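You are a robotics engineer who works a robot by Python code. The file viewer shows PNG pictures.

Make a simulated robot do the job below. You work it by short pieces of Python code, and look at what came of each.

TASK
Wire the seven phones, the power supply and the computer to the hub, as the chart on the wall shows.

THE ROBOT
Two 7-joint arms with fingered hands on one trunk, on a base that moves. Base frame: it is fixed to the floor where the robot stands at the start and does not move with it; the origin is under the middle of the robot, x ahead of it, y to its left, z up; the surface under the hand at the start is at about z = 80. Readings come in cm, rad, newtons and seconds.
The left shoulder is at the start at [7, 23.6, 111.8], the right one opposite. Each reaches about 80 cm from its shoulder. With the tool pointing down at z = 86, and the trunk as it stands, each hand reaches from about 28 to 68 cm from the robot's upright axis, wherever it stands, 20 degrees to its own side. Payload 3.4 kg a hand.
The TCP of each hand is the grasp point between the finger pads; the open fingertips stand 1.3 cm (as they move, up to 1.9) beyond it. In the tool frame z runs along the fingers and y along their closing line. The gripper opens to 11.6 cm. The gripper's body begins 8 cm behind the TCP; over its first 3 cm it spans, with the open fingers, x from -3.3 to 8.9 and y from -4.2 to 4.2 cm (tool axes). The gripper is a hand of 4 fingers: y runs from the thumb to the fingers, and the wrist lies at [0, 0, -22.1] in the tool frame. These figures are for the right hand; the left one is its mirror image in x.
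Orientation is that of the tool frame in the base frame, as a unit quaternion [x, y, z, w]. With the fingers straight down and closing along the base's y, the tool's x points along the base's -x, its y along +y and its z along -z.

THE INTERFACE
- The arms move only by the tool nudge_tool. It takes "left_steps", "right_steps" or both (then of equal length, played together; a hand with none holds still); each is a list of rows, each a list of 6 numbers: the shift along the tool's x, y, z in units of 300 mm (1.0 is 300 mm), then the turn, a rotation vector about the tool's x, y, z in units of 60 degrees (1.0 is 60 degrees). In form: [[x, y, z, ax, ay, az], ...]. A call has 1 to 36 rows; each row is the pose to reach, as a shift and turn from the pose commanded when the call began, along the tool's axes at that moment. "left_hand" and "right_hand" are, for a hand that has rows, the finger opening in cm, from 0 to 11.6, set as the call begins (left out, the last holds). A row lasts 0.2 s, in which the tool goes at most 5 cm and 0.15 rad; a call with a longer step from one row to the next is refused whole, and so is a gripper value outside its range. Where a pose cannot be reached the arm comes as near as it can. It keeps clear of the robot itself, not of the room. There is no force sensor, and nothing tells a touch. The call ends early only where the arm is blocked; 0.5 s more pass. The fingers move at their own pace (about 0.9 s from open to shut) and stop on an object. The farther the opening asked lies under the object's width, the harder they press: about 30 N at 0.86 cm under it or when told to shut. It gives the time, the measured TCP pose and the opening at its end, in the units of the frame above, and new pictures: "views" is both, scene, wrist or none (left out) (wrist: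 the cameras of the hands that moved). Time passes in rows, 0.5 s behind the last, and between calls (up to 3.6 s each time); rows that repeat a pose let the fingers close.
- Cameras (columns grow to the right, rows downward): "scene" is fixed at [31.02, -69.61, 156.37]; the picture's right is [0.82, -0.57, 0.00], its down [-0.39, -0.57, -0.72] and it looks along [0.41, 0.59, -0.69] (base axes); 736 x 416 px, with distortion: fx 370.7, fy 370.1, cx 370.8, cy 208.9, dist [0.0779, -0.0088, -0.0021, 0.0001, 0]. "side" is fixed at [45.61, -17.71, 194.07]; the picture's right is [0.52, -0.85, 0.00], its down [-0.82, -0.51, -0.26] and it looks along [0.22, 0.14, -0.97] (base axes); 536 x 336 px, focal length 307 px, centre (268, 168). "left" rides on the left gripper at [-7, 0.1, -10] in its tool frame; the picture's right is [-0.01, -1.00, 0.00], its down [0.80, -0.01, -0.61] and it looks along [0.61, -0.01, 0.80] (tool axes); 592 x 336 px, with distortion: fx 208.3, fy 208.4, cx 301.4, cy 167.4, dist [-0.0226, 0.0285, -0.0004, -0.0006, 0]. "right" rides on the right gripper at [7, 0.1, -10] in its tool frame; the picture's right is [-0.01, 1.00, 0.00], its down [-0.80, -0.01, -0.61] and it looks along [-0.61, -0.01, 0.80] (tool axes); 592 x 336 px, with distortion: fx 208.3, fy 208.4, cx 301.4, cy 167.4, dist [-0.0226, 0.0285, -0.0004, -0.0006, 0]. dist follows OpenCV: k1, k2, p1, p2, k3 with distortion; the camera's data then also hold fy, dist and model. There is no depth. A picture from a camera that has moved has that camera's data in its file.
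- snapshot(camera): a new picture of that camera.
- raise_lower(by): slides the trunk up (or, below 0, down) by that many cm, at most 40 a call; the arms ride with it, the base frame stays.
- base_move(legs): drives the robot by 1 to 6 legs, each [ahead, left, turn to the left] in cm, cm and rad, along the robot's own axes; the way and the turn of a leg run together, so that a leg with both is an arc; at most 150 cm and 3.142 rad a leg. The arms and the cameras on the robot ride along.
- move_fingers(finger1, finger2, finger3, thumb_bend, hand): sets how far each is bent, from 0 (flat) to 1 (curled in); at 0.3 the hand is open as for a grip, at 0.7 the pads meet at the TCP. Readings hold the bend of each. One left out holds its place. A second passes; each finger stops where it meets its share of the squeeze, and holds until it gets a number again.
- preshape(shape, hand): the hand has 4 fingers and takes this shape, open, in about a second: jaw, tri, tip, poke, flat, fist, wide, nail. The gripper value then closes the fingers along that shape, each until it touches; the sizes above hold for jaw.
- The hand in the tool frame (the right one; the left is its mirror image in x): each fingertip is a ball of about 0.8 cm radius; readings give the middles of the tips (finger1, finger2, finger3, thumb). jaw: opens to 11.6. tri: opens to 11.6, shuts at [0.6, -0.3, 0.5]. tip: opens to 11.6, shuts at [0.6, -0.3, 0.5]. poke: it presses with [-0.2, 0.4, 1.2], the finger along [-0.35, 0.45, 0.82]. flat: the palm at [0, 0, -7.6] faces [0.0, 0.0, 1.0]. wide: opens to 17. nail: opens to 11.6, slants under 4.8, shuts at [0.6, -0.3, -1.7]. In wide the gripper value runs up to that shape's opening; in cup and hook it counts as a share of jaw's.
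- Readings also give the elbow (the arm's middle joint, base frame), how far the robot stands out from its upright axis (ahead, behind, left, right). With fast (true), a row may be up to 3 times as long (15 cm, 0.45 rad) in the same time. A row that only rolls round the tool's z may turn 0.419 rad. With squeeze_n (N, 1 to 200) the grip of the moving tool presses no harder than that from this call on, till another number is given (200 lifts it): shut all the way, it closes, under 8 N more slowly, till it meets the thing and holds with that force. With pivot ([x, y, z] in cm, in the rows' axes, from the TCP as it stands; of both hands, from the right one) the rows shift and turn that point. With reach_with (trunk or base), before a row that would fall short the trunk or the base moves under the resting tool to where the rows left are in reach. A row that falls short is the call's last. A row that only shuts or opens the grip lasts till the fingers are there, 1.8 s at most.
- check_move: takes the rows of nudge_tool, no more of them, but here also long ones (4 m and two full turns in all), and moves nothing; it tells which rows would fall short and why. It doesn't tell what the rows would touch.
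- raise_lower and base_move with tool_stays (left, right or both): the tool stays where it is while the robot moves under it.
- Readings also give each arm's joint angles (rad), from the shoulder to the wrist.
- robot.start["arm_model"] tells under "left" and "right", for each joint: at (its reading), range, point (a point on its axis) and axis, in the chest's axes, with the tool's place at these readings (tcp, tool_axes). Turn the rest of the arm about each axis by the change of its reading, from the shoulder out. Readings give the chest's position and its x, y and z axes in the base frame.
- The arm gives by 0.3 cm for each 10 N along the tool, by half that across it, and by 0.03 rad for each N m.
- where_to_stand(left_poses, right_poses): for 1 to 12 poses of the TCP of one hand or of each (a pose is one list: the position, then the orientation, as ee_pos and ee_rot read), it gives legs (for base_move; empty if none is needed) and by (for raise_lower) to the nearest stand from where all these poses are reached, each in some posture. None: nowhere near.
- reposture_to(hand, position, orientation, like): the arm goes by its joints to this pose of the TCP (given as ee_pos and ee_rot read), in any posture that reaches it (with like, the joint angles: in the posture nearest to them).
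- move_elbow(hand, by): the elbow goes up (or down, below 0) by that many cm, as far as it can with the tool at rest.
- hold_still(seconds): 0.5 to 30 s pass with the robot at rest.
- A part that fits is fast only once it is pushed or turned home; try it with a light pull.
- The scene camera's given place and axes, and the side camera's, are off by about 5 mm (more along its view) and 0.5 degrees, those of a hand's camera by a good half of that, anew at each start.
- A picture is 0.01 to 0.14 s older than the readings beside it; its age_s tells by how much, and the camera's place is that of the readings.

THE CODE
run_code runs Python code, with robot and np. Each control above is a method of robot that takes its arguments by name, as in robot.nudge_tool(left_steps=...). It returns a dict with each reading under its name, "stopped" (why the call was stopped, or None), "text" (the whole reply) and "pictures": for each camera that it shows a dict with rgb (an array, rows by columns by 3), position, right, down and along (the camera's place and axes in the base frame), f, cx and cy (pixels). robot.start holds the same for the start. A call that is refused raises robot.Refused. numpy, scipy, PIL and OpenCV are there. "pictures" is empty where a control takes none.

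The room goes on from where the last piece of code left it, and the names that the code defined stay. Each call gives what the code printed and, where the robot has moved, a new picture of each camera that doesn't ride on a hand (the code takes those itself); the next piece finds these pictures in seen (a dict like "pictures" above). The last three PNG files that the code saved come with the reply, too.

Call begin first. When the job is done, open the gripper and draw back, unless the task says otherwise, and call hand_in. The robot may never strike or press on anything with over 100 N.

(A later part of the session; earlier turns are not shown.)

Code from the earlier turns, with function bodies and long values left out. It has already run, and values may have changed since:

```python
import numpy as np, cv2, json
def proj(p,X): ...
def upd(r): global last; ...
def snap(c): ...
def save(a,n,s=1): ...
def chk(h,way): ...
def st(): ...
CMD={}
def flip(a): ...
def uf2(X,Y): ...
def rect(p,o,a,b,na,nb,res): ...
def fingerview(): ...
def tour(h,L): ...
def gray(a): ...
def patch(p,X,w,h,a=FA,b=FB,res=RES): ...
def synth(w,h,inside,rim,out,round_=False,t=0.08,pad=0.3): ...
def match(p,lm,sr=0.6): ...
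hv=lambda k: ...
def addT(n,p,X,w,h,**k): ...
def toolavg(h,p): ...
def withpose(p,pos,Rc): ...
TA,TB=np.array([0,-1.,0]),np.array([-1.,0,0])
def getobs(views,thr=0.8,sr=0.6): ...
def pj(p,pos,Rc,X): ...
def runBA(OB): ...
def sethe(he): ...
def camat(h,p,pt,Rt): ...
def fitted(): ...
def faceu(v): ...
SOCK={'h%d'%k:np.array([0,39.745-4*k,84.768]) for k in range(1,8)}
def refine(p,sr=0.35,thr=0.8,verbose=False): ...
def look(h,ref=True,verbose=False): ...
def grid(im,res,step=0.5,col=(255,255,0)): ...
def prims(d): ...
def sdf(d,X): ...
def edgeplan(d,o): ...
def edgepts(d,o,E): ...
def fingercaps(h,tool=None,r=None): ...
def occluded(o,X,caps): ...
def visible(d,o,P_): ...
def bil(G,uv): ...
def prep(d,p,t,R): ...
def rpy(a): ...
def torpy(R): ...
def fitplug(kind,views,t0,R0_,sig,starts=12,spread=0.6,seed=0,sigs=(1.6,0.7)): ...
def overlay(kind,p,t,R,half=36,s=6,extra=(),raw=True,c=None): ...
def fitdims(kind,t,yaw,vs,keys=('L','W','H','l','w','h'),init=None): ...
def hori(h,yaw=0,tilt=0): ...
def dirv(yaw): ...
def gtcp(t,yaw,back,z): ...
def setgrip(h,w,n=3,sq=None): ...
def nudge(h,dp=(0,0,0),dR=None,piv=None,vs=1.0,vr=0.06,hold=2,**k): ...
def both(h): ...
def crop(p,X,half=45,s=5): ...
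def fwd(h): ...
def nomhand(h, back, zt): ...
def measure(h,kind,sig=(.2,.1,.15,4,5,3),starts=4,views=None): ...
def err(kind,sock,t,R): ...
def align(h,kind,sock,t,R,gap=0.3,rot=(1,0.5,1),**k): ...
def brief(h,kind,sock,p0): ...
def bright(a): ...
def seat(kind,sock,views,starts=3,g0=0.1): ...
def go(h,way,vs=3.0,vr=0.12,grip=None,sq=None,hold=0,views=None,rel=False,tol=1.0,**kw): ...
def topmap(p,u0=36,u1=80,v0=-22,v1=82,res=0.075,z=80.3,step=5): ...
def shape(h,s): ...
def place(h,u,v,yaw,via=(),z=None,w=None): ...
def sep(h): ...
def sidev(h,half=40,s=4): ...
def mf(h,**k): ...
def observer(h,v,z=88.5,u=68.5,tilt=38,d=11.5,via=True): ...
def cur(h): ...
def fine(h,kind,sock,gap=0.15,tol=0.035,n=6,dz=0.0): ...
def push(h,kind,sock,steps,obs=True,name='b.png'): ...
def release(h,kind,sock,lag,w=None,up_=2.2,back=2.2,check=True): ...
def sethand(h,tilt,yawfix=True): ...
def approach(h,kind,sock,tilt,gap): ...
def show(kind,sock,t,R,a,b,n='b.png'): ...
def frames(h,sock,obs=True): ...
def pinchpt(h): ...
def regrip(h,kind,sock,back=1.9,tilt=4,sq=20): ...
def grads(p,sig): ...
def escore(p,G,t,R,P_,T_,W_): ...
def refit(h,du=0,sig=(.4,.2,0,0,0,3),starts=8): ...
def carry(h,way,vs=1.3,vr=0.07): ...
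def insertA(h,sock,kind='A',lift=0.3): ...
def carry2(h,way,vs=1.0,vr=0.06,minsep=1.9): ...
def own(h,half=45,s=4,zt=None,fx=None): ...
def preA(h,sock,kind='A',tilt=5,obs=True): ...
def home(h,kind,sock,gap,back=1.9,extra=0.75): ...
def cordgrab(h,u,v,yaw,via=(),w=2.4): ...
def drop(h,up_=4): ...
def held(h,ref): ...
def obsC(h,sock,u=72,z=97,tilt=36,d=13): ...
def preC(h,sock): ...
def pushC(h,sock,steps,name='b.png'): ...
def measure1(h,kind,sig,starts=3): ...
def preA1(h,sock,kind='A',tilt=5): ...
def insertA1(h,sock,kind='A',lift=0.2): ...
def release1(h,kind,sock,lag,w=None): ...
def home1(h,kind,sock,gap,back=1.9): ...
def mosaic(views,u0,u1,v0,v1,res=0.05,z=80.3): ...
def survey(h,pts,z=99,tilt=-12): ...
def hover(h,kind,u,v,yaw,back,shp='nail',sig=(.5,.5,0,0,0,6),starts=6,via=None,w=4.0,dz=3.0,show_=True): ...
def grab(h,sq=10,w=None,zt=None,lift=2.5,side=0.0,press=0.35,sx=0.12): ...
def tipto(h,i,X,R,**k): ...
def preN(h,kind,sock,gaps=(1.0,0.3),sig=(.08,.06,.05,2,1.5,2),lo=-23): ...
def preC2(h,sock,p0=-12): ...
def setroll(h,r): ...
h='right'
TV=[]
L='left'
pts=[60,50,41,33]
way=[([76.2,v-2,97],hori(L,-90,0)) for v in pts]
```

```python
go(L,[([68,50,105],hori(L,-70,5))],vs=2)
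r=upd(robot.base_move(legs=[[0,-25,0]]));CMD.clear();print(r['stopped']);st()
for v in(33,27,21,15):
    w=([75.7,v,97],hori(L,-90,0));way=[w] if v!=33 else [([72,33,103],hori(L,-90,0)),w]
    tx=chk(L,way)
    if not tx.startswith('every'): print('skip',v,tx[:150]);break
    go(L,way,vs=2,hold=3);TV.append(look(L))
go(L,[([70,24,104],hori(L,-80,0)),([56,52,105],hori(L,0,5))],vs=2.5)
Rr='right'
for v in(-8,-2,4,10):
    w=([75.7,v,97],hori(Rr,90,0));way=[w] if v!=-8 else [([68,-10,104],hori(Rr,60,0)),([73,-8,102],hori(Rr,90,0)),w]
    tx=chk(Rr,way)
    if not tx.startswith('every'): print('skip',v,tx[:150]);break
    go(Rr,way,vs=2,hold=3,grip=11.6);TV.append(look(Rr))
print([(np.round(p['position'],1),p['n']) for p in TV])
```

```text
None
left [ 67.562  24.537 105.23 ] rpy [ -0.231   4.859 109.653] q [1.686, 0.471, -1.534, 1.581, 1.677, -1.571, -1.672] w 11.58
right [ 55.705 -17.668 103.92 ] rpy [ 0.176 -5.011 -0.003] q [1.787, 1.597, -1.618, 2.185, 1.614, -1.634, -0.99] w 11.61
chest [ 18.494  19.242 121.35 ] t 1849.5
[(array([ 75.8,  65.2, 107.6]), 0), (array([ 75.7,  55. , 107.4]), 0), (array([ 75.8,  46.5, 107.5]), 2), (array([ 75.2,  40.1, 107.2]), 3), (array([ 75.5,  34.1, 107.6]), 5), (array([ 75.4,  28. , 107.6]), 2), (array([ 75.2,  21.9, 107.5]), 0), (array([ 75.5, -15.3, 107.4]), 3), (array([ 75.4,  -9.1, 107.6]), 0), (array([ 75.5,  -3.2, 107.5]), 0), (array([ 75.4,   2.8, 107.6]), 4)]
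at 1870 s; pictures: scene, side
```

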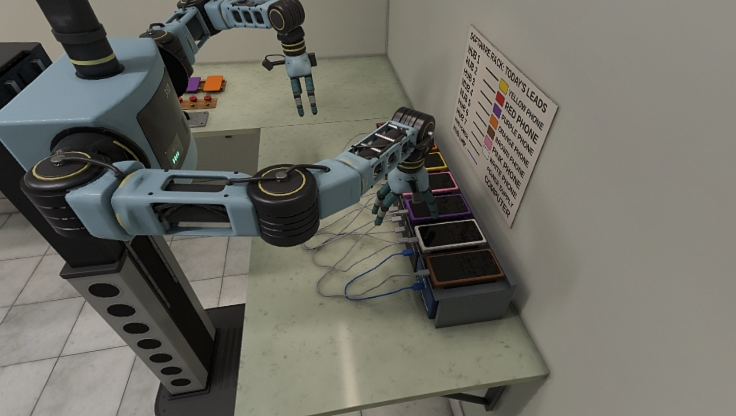

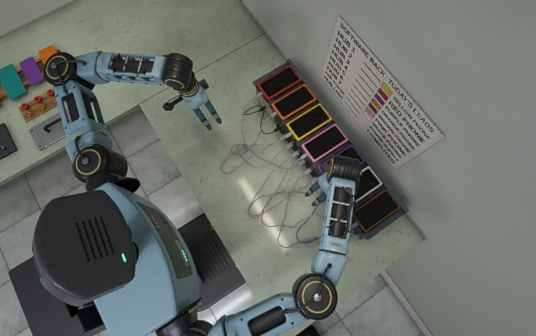

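```python
phones=['red','orange','yellow','pink','purple','white','brown'];low=['psu','hP','h1','h2','h3','h4','h5','h6','h7','hL','comp']
def best(name):
    S_=SOCK[name];c=[]
    for k,p in enumerate(TV):
        q=proj(p,S_+[-1,0,0]);d=np.linalg.norm(p['position']-S_)
        if not(20<q[1]<225 and 200<q[0]<400) or np.dot(S_-p['position'],p['along'])<5: continue
        if name in low:
            vv=S_[1]+(p['position'][1]-S_[1])*(92.7-84.8)/(p['position'][2]-84.8)
            if min(abs(vv-SOCK[n][1]) for n in phones)<1.4: continue
        c.append((d,k))
    return [k for d,k in sorted(c)]
def tile(name,k):
    p=TV[k];S_=SOCK[name];z=S_[2]+(0.3 if name in phones else 0.4)
    im=rect(p,[S_[0]+1.2,S_[1]+1.6,z],TA,TB,160,260,0.02).copy()
    im=(255*np.clip(im/max(120,np.percentile(im,99.5)),0,1)**0.75).astype(np.uint8)
    cv2.line(im,(0,60),(14,60),(255,255,0),1);cv2.line(im,(146,60),(160,60),(255,255,0),1)
    cv2.putText(im,name,(4,16),0,0.55,(0,255,255),1);return im
print({n:best(n) for n in phones+low})
save(np.hstack([tile(n,best(n)[0]) for n in phones]),'a.png',1.2)
T_=[tile(n,best(n)[0]) if best(n) else np.zeros((260,160,3),np.uint8) for n in low]+[np.zeros((260,160,3),np.uint8)]
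save(np.vstack([np.hstack(T_[:6]),np.hstack(T_[6:])]),'b.png',1.3)
```

```text
{'red': [1, 0], 'orange': [2, 1], 'yellow': [4, 3, 2], 'pink': [5, 4, 3], 'purple': [6, 10, 5, 9], 'white': [10, 9, 8, 6], 'brown': [8, 7], 'psu': [0], 'hP': [1, 0], 'h1': [3, 2, 0], 'h2': [3, 2, 1, 10], 'h3': [4, 10, 1], 'h4': [5, 4, 3, 10, 2], 'h5': [6, 3, 9, 2, 8], 'h6': [6, 5, 10, 4, 9, 8], 'h7': [10, 9, 5, 4, 7, 3], 'hL': [6, 8, 7, 4], 'comp': [7]}
at 1870 s; pictures: a.png, b.png
```

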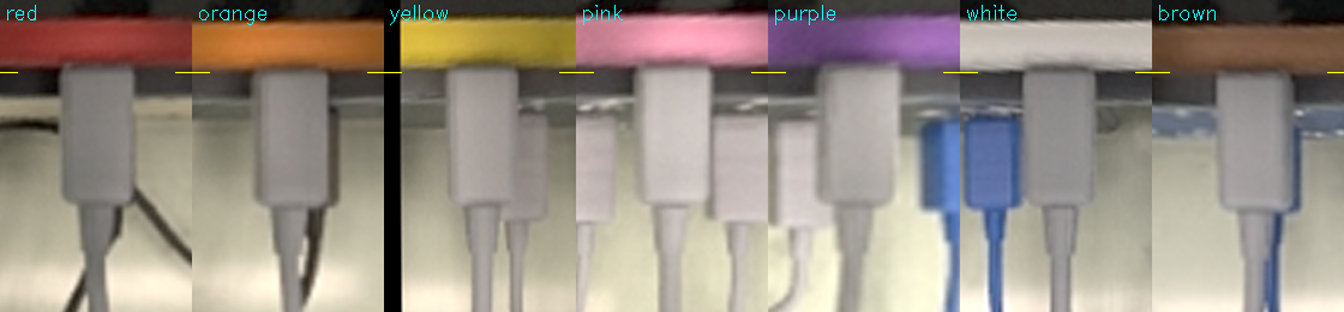

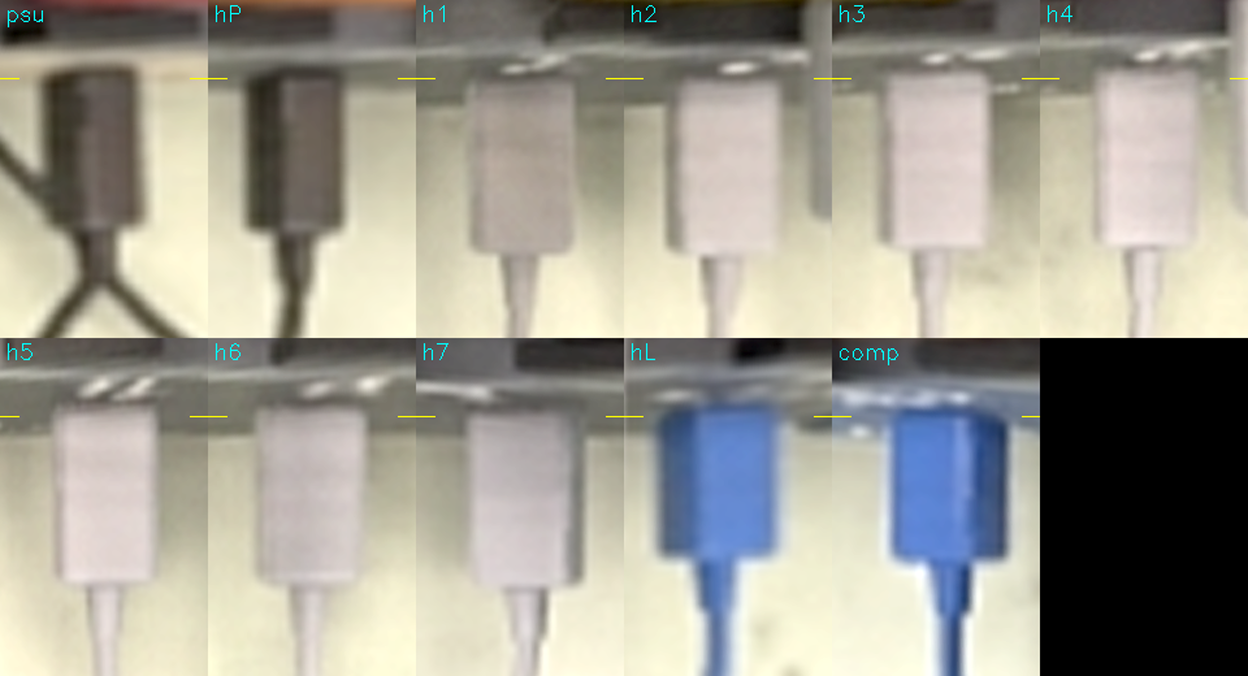

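```python
def strip(k):
    p=TV[k];im=rect(p,[78.6,42,85.17],TA,TB,int(38/0.03),int(4.6/0.03),0.03).copy()
    im=(255*np.clip(im/200.,0,1)**0.8).astype(np.uint8)
    y=int((78.6-77.76+2.72)/0.03)
    for x in range(0,im.shape[1],12): cv2.circle(im,(x,y),0,(255,0,0),-1)
    for n in low[1:-1]: cv2.putText(im,n,(int((42-SOCK[n][1])/0.03)-10,12),0,0.45,(0,255,255),1)
    return im
save(np.vstack([strip(k) for k in(3,4,5,6,10)]),'a.png')
go(Rr,[([70,6,105],hori(Rr,60,0)),([60,5,103],hori(Rr,0,-12))],vs=2.5)
vs=survey(Rr,[(60,3),(60,17),(50,17),(50,3)],z=101)
save(mosaic(vs,44,79,-10,32,0.035),'b.png')
go(Rr,[([62,16,112],hori(Rr,0,55))],hold=3);c=look(Rr,ref=False);save(flip(c['rgb']),'c.png',2)
```

```text
at 1884 s; pictures: scene, side, a.png, b.png, c.png
```

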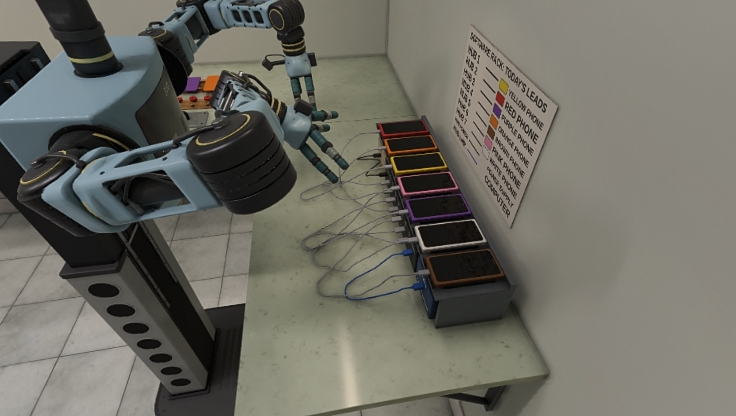

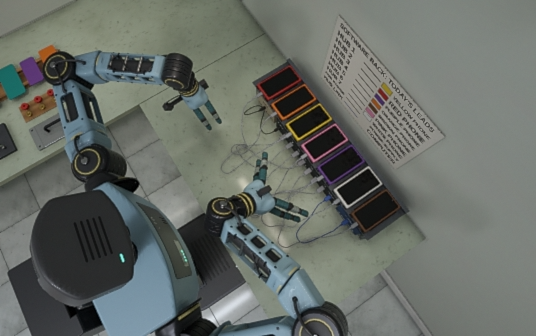

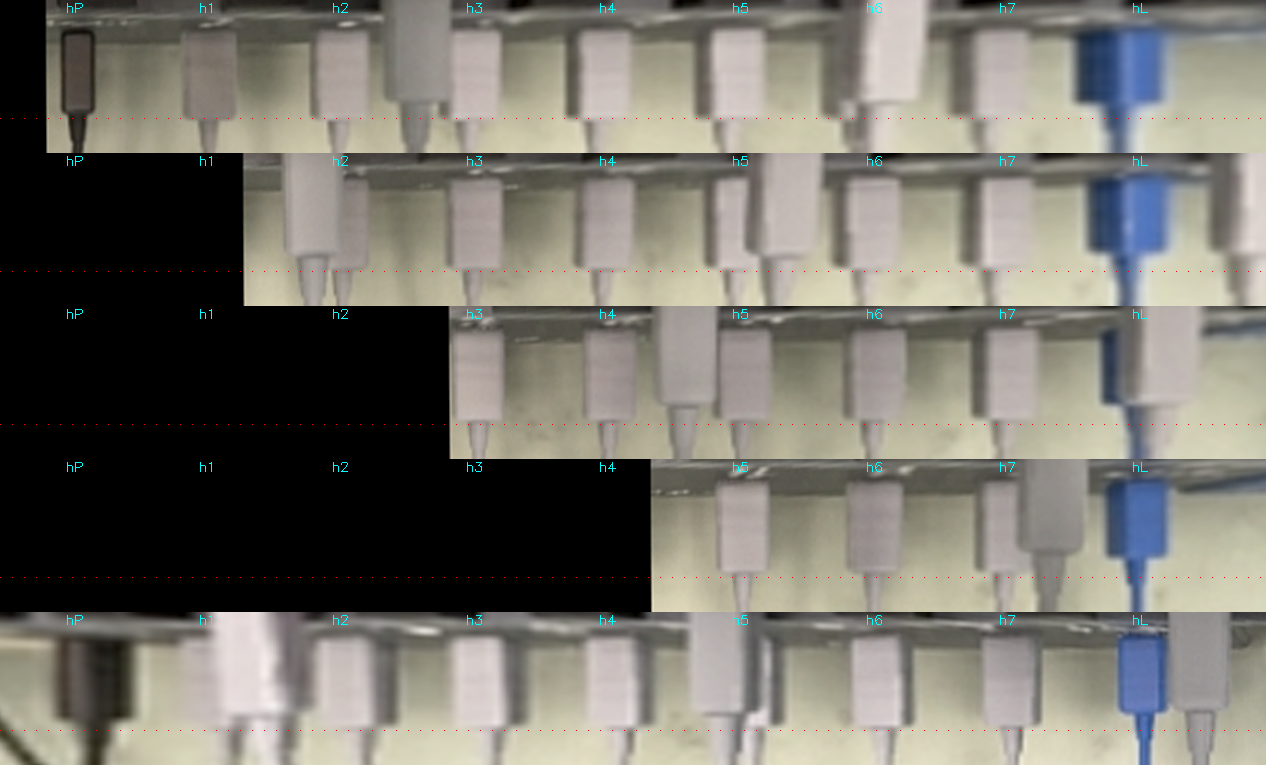

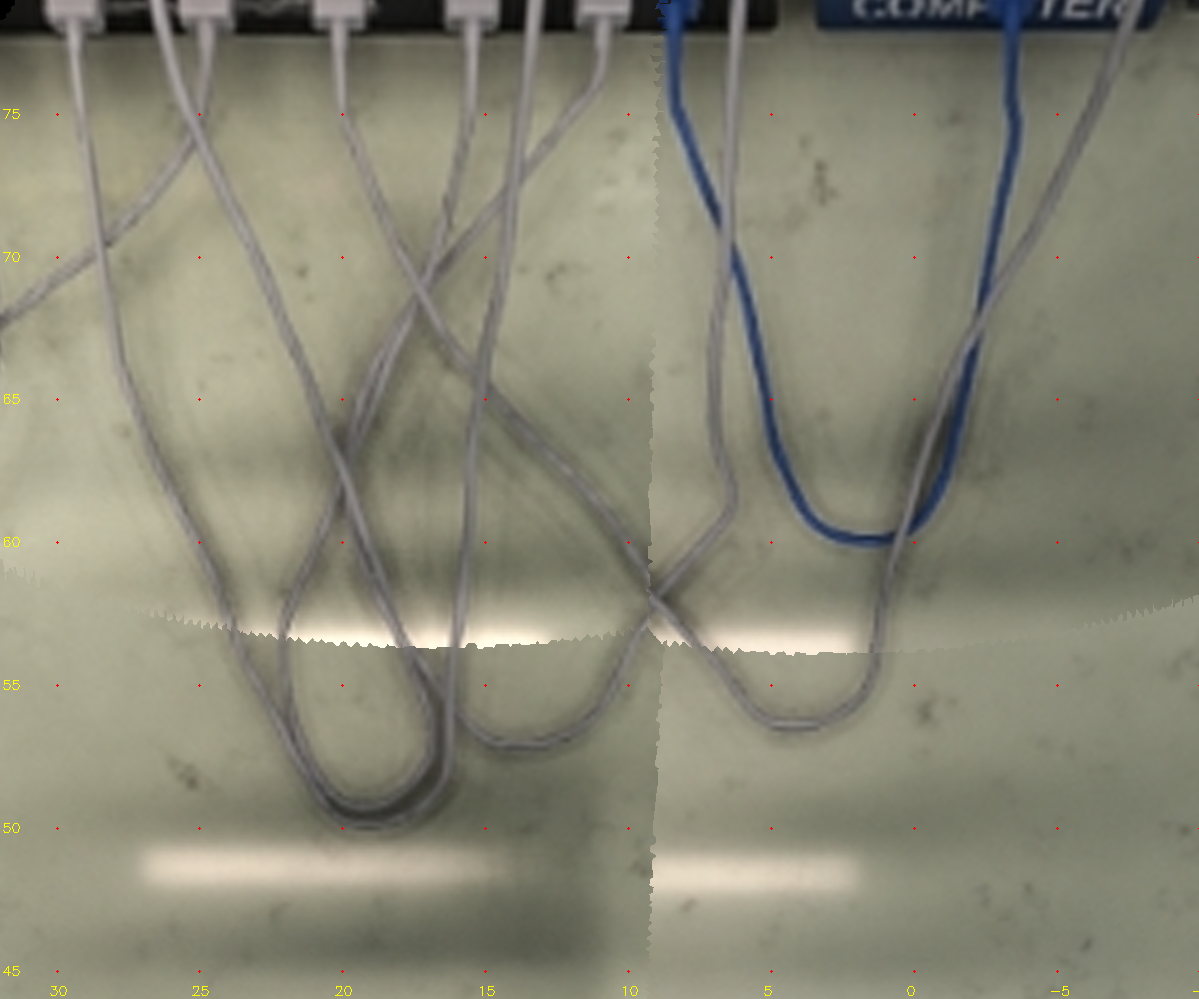

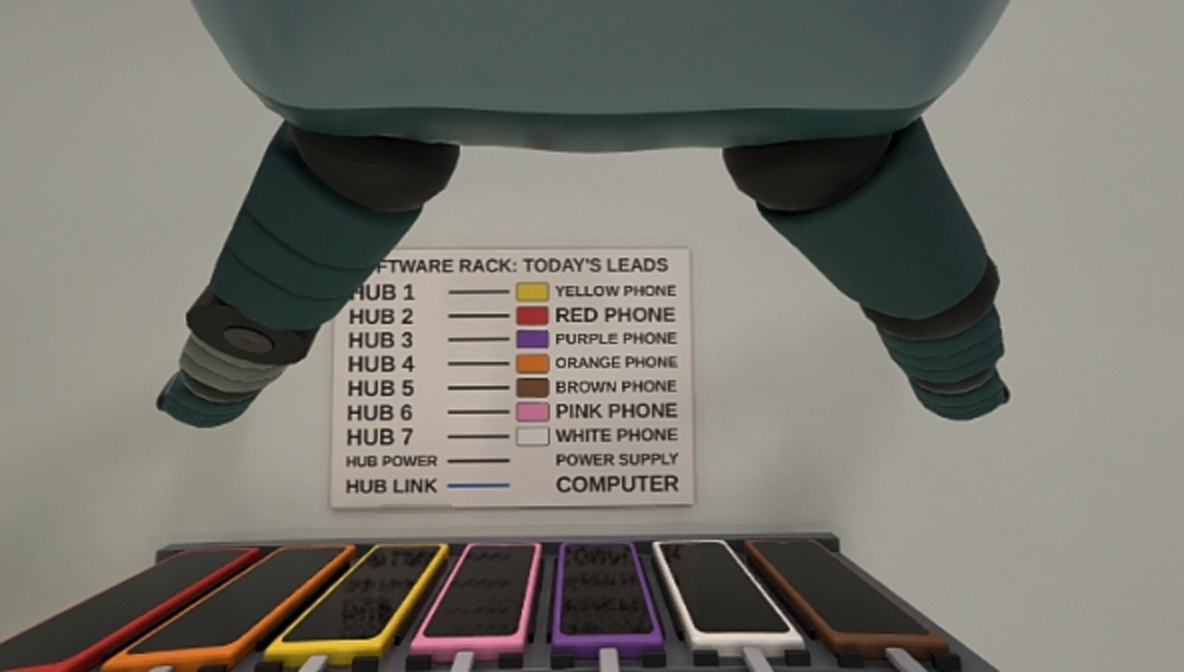

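```python
go(Rr,[([62,16,104],hori(Rr,0,0))],vs=2.5)
vv=[]
for p,y,tl in(([62,19,96],0,-12),([58,14,95.5],25,-5),([58,24,95.5],-25,-5)):
    go(Rr,(p,hori(Rr,y,tl)),vs=2,hold=3);qs=[look(Rr) for _ in range(4)];q=dict(qs[0]);q['rgb']=np.mean([x['rgb'] for x in qs],0).astype(np.uint8);vv.append(q)
go(Rr,([58,14,104],hori(Rr,0,0)),vs=2.5)
def enh(im): 
    g=im.astype(np.float32);g=g+1.0*(g-cv2.GaussianBlur(g,(0,0),6));lo,hi=np.percentile(g,[0.5,99]);return np.clip((g-lo)/(hi-lo)*255,0,255).astype(np.uint8)
save(np.hstack([enh(rect(q,[75,24,80.4],TA,TB,int(12/0.025),int(24/0.025),0.025)) for q in vv]),'a.png')
```

```text
at 1893 s; pictures: scene, side, a.png
```

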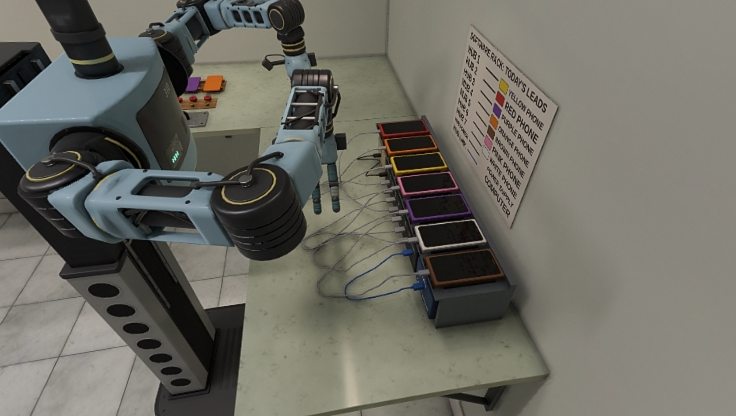

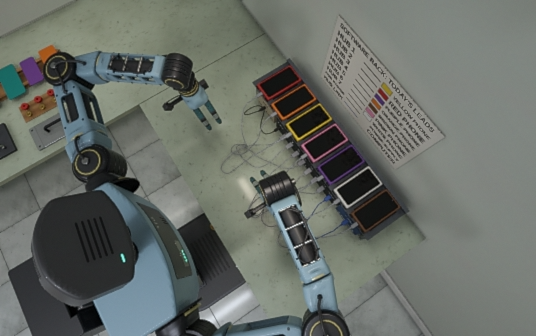

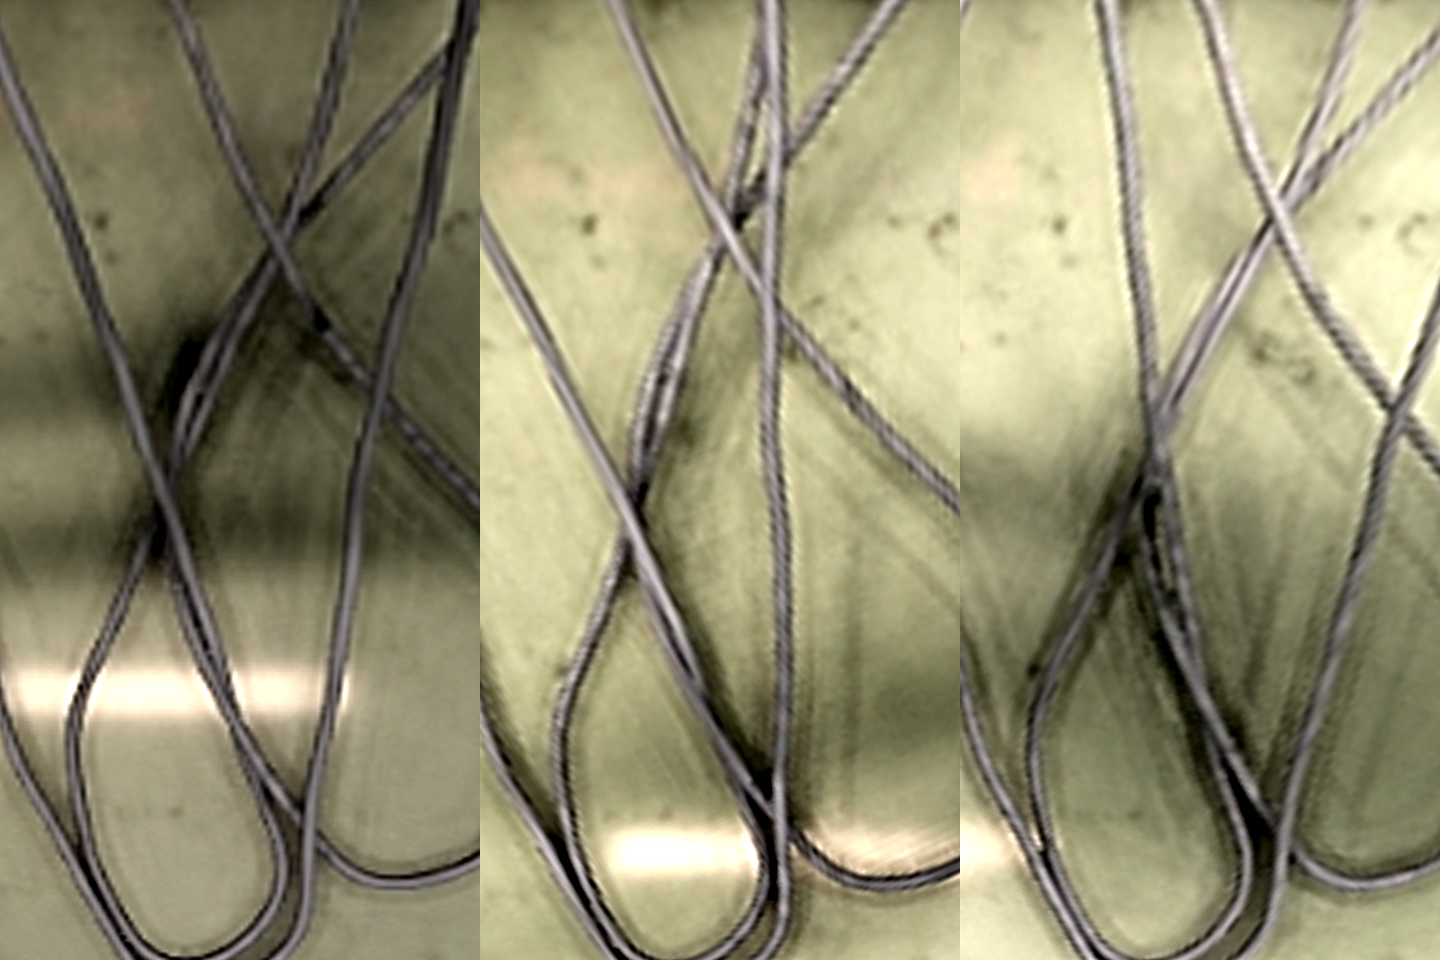

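```python
shape('right','jaw');shape('left','jaw')
go('right',([50,-12,106],hori('right',0,0)),vs=2.5,grip=11.6)
go('left',([50,52,106],hori('left',0,0)),vs=2.5,grip=11.6)
upd(robot.hold_still(seconds=3))
s0=robot.start['pictures'];s1=snap('scene');s2=snap('side')
save(np.vstack([s0['scene']['rgb'],s1['rgb']]),'a.png',1.5);save(np.vstack([s0['side']['rgb'],s2['rgb']]),'b.png',1.8);st()
```

```text
left [ 50.054  51.893 106.05 ] rpy [  0.      0.    179.806] q [1.669, 1.644, -1.408, 2.382, 1.754, -1.751, -0.812] w 11.58
right [ 49.981 -12.002 106.02 ] rpy [0.311 0.186 0.279] q [1.702, 1.58, -1.447, 2.377, 1.761, -1.744, -0.768] w 11.57
chest [ 18.241  19.499 121.56 ] t 1902.5
at 1903 s; pictures: scene, side, a.png, b.png
```

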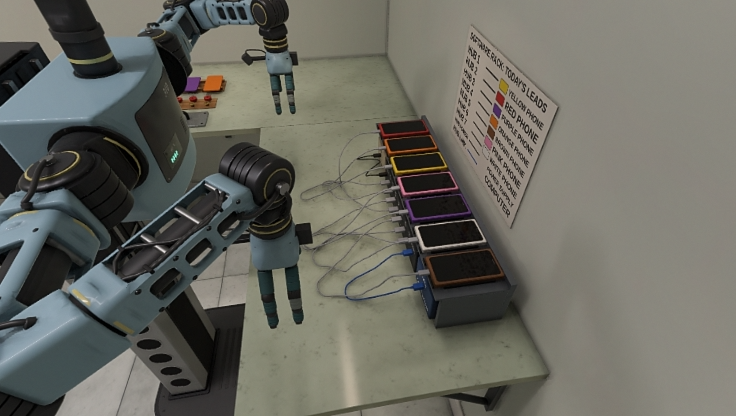

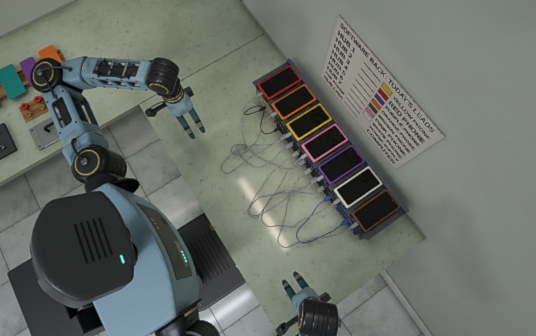

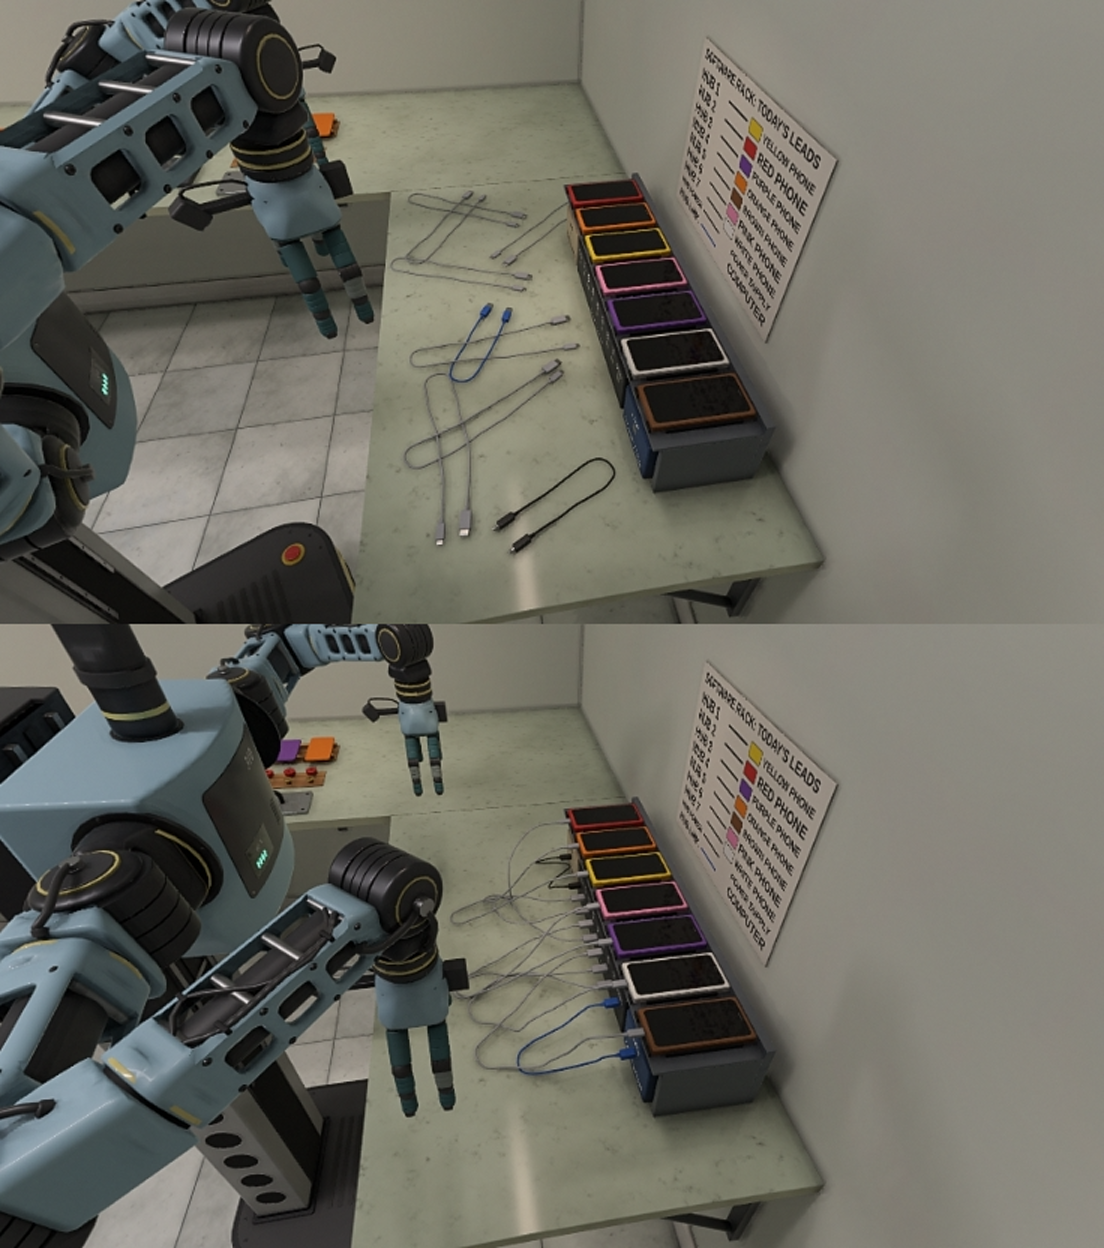

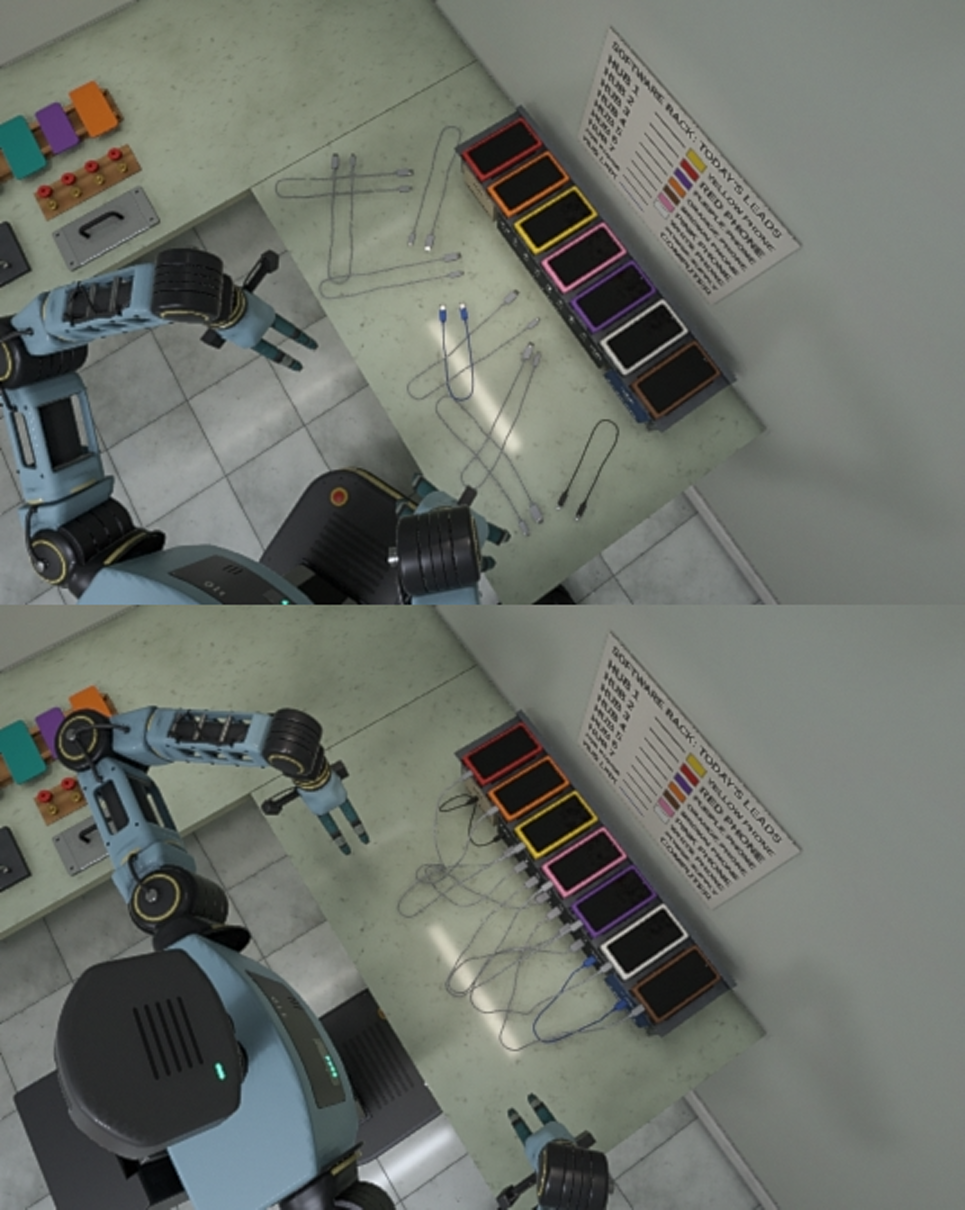

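Request:
hand_in()

```text
Handed in.
```

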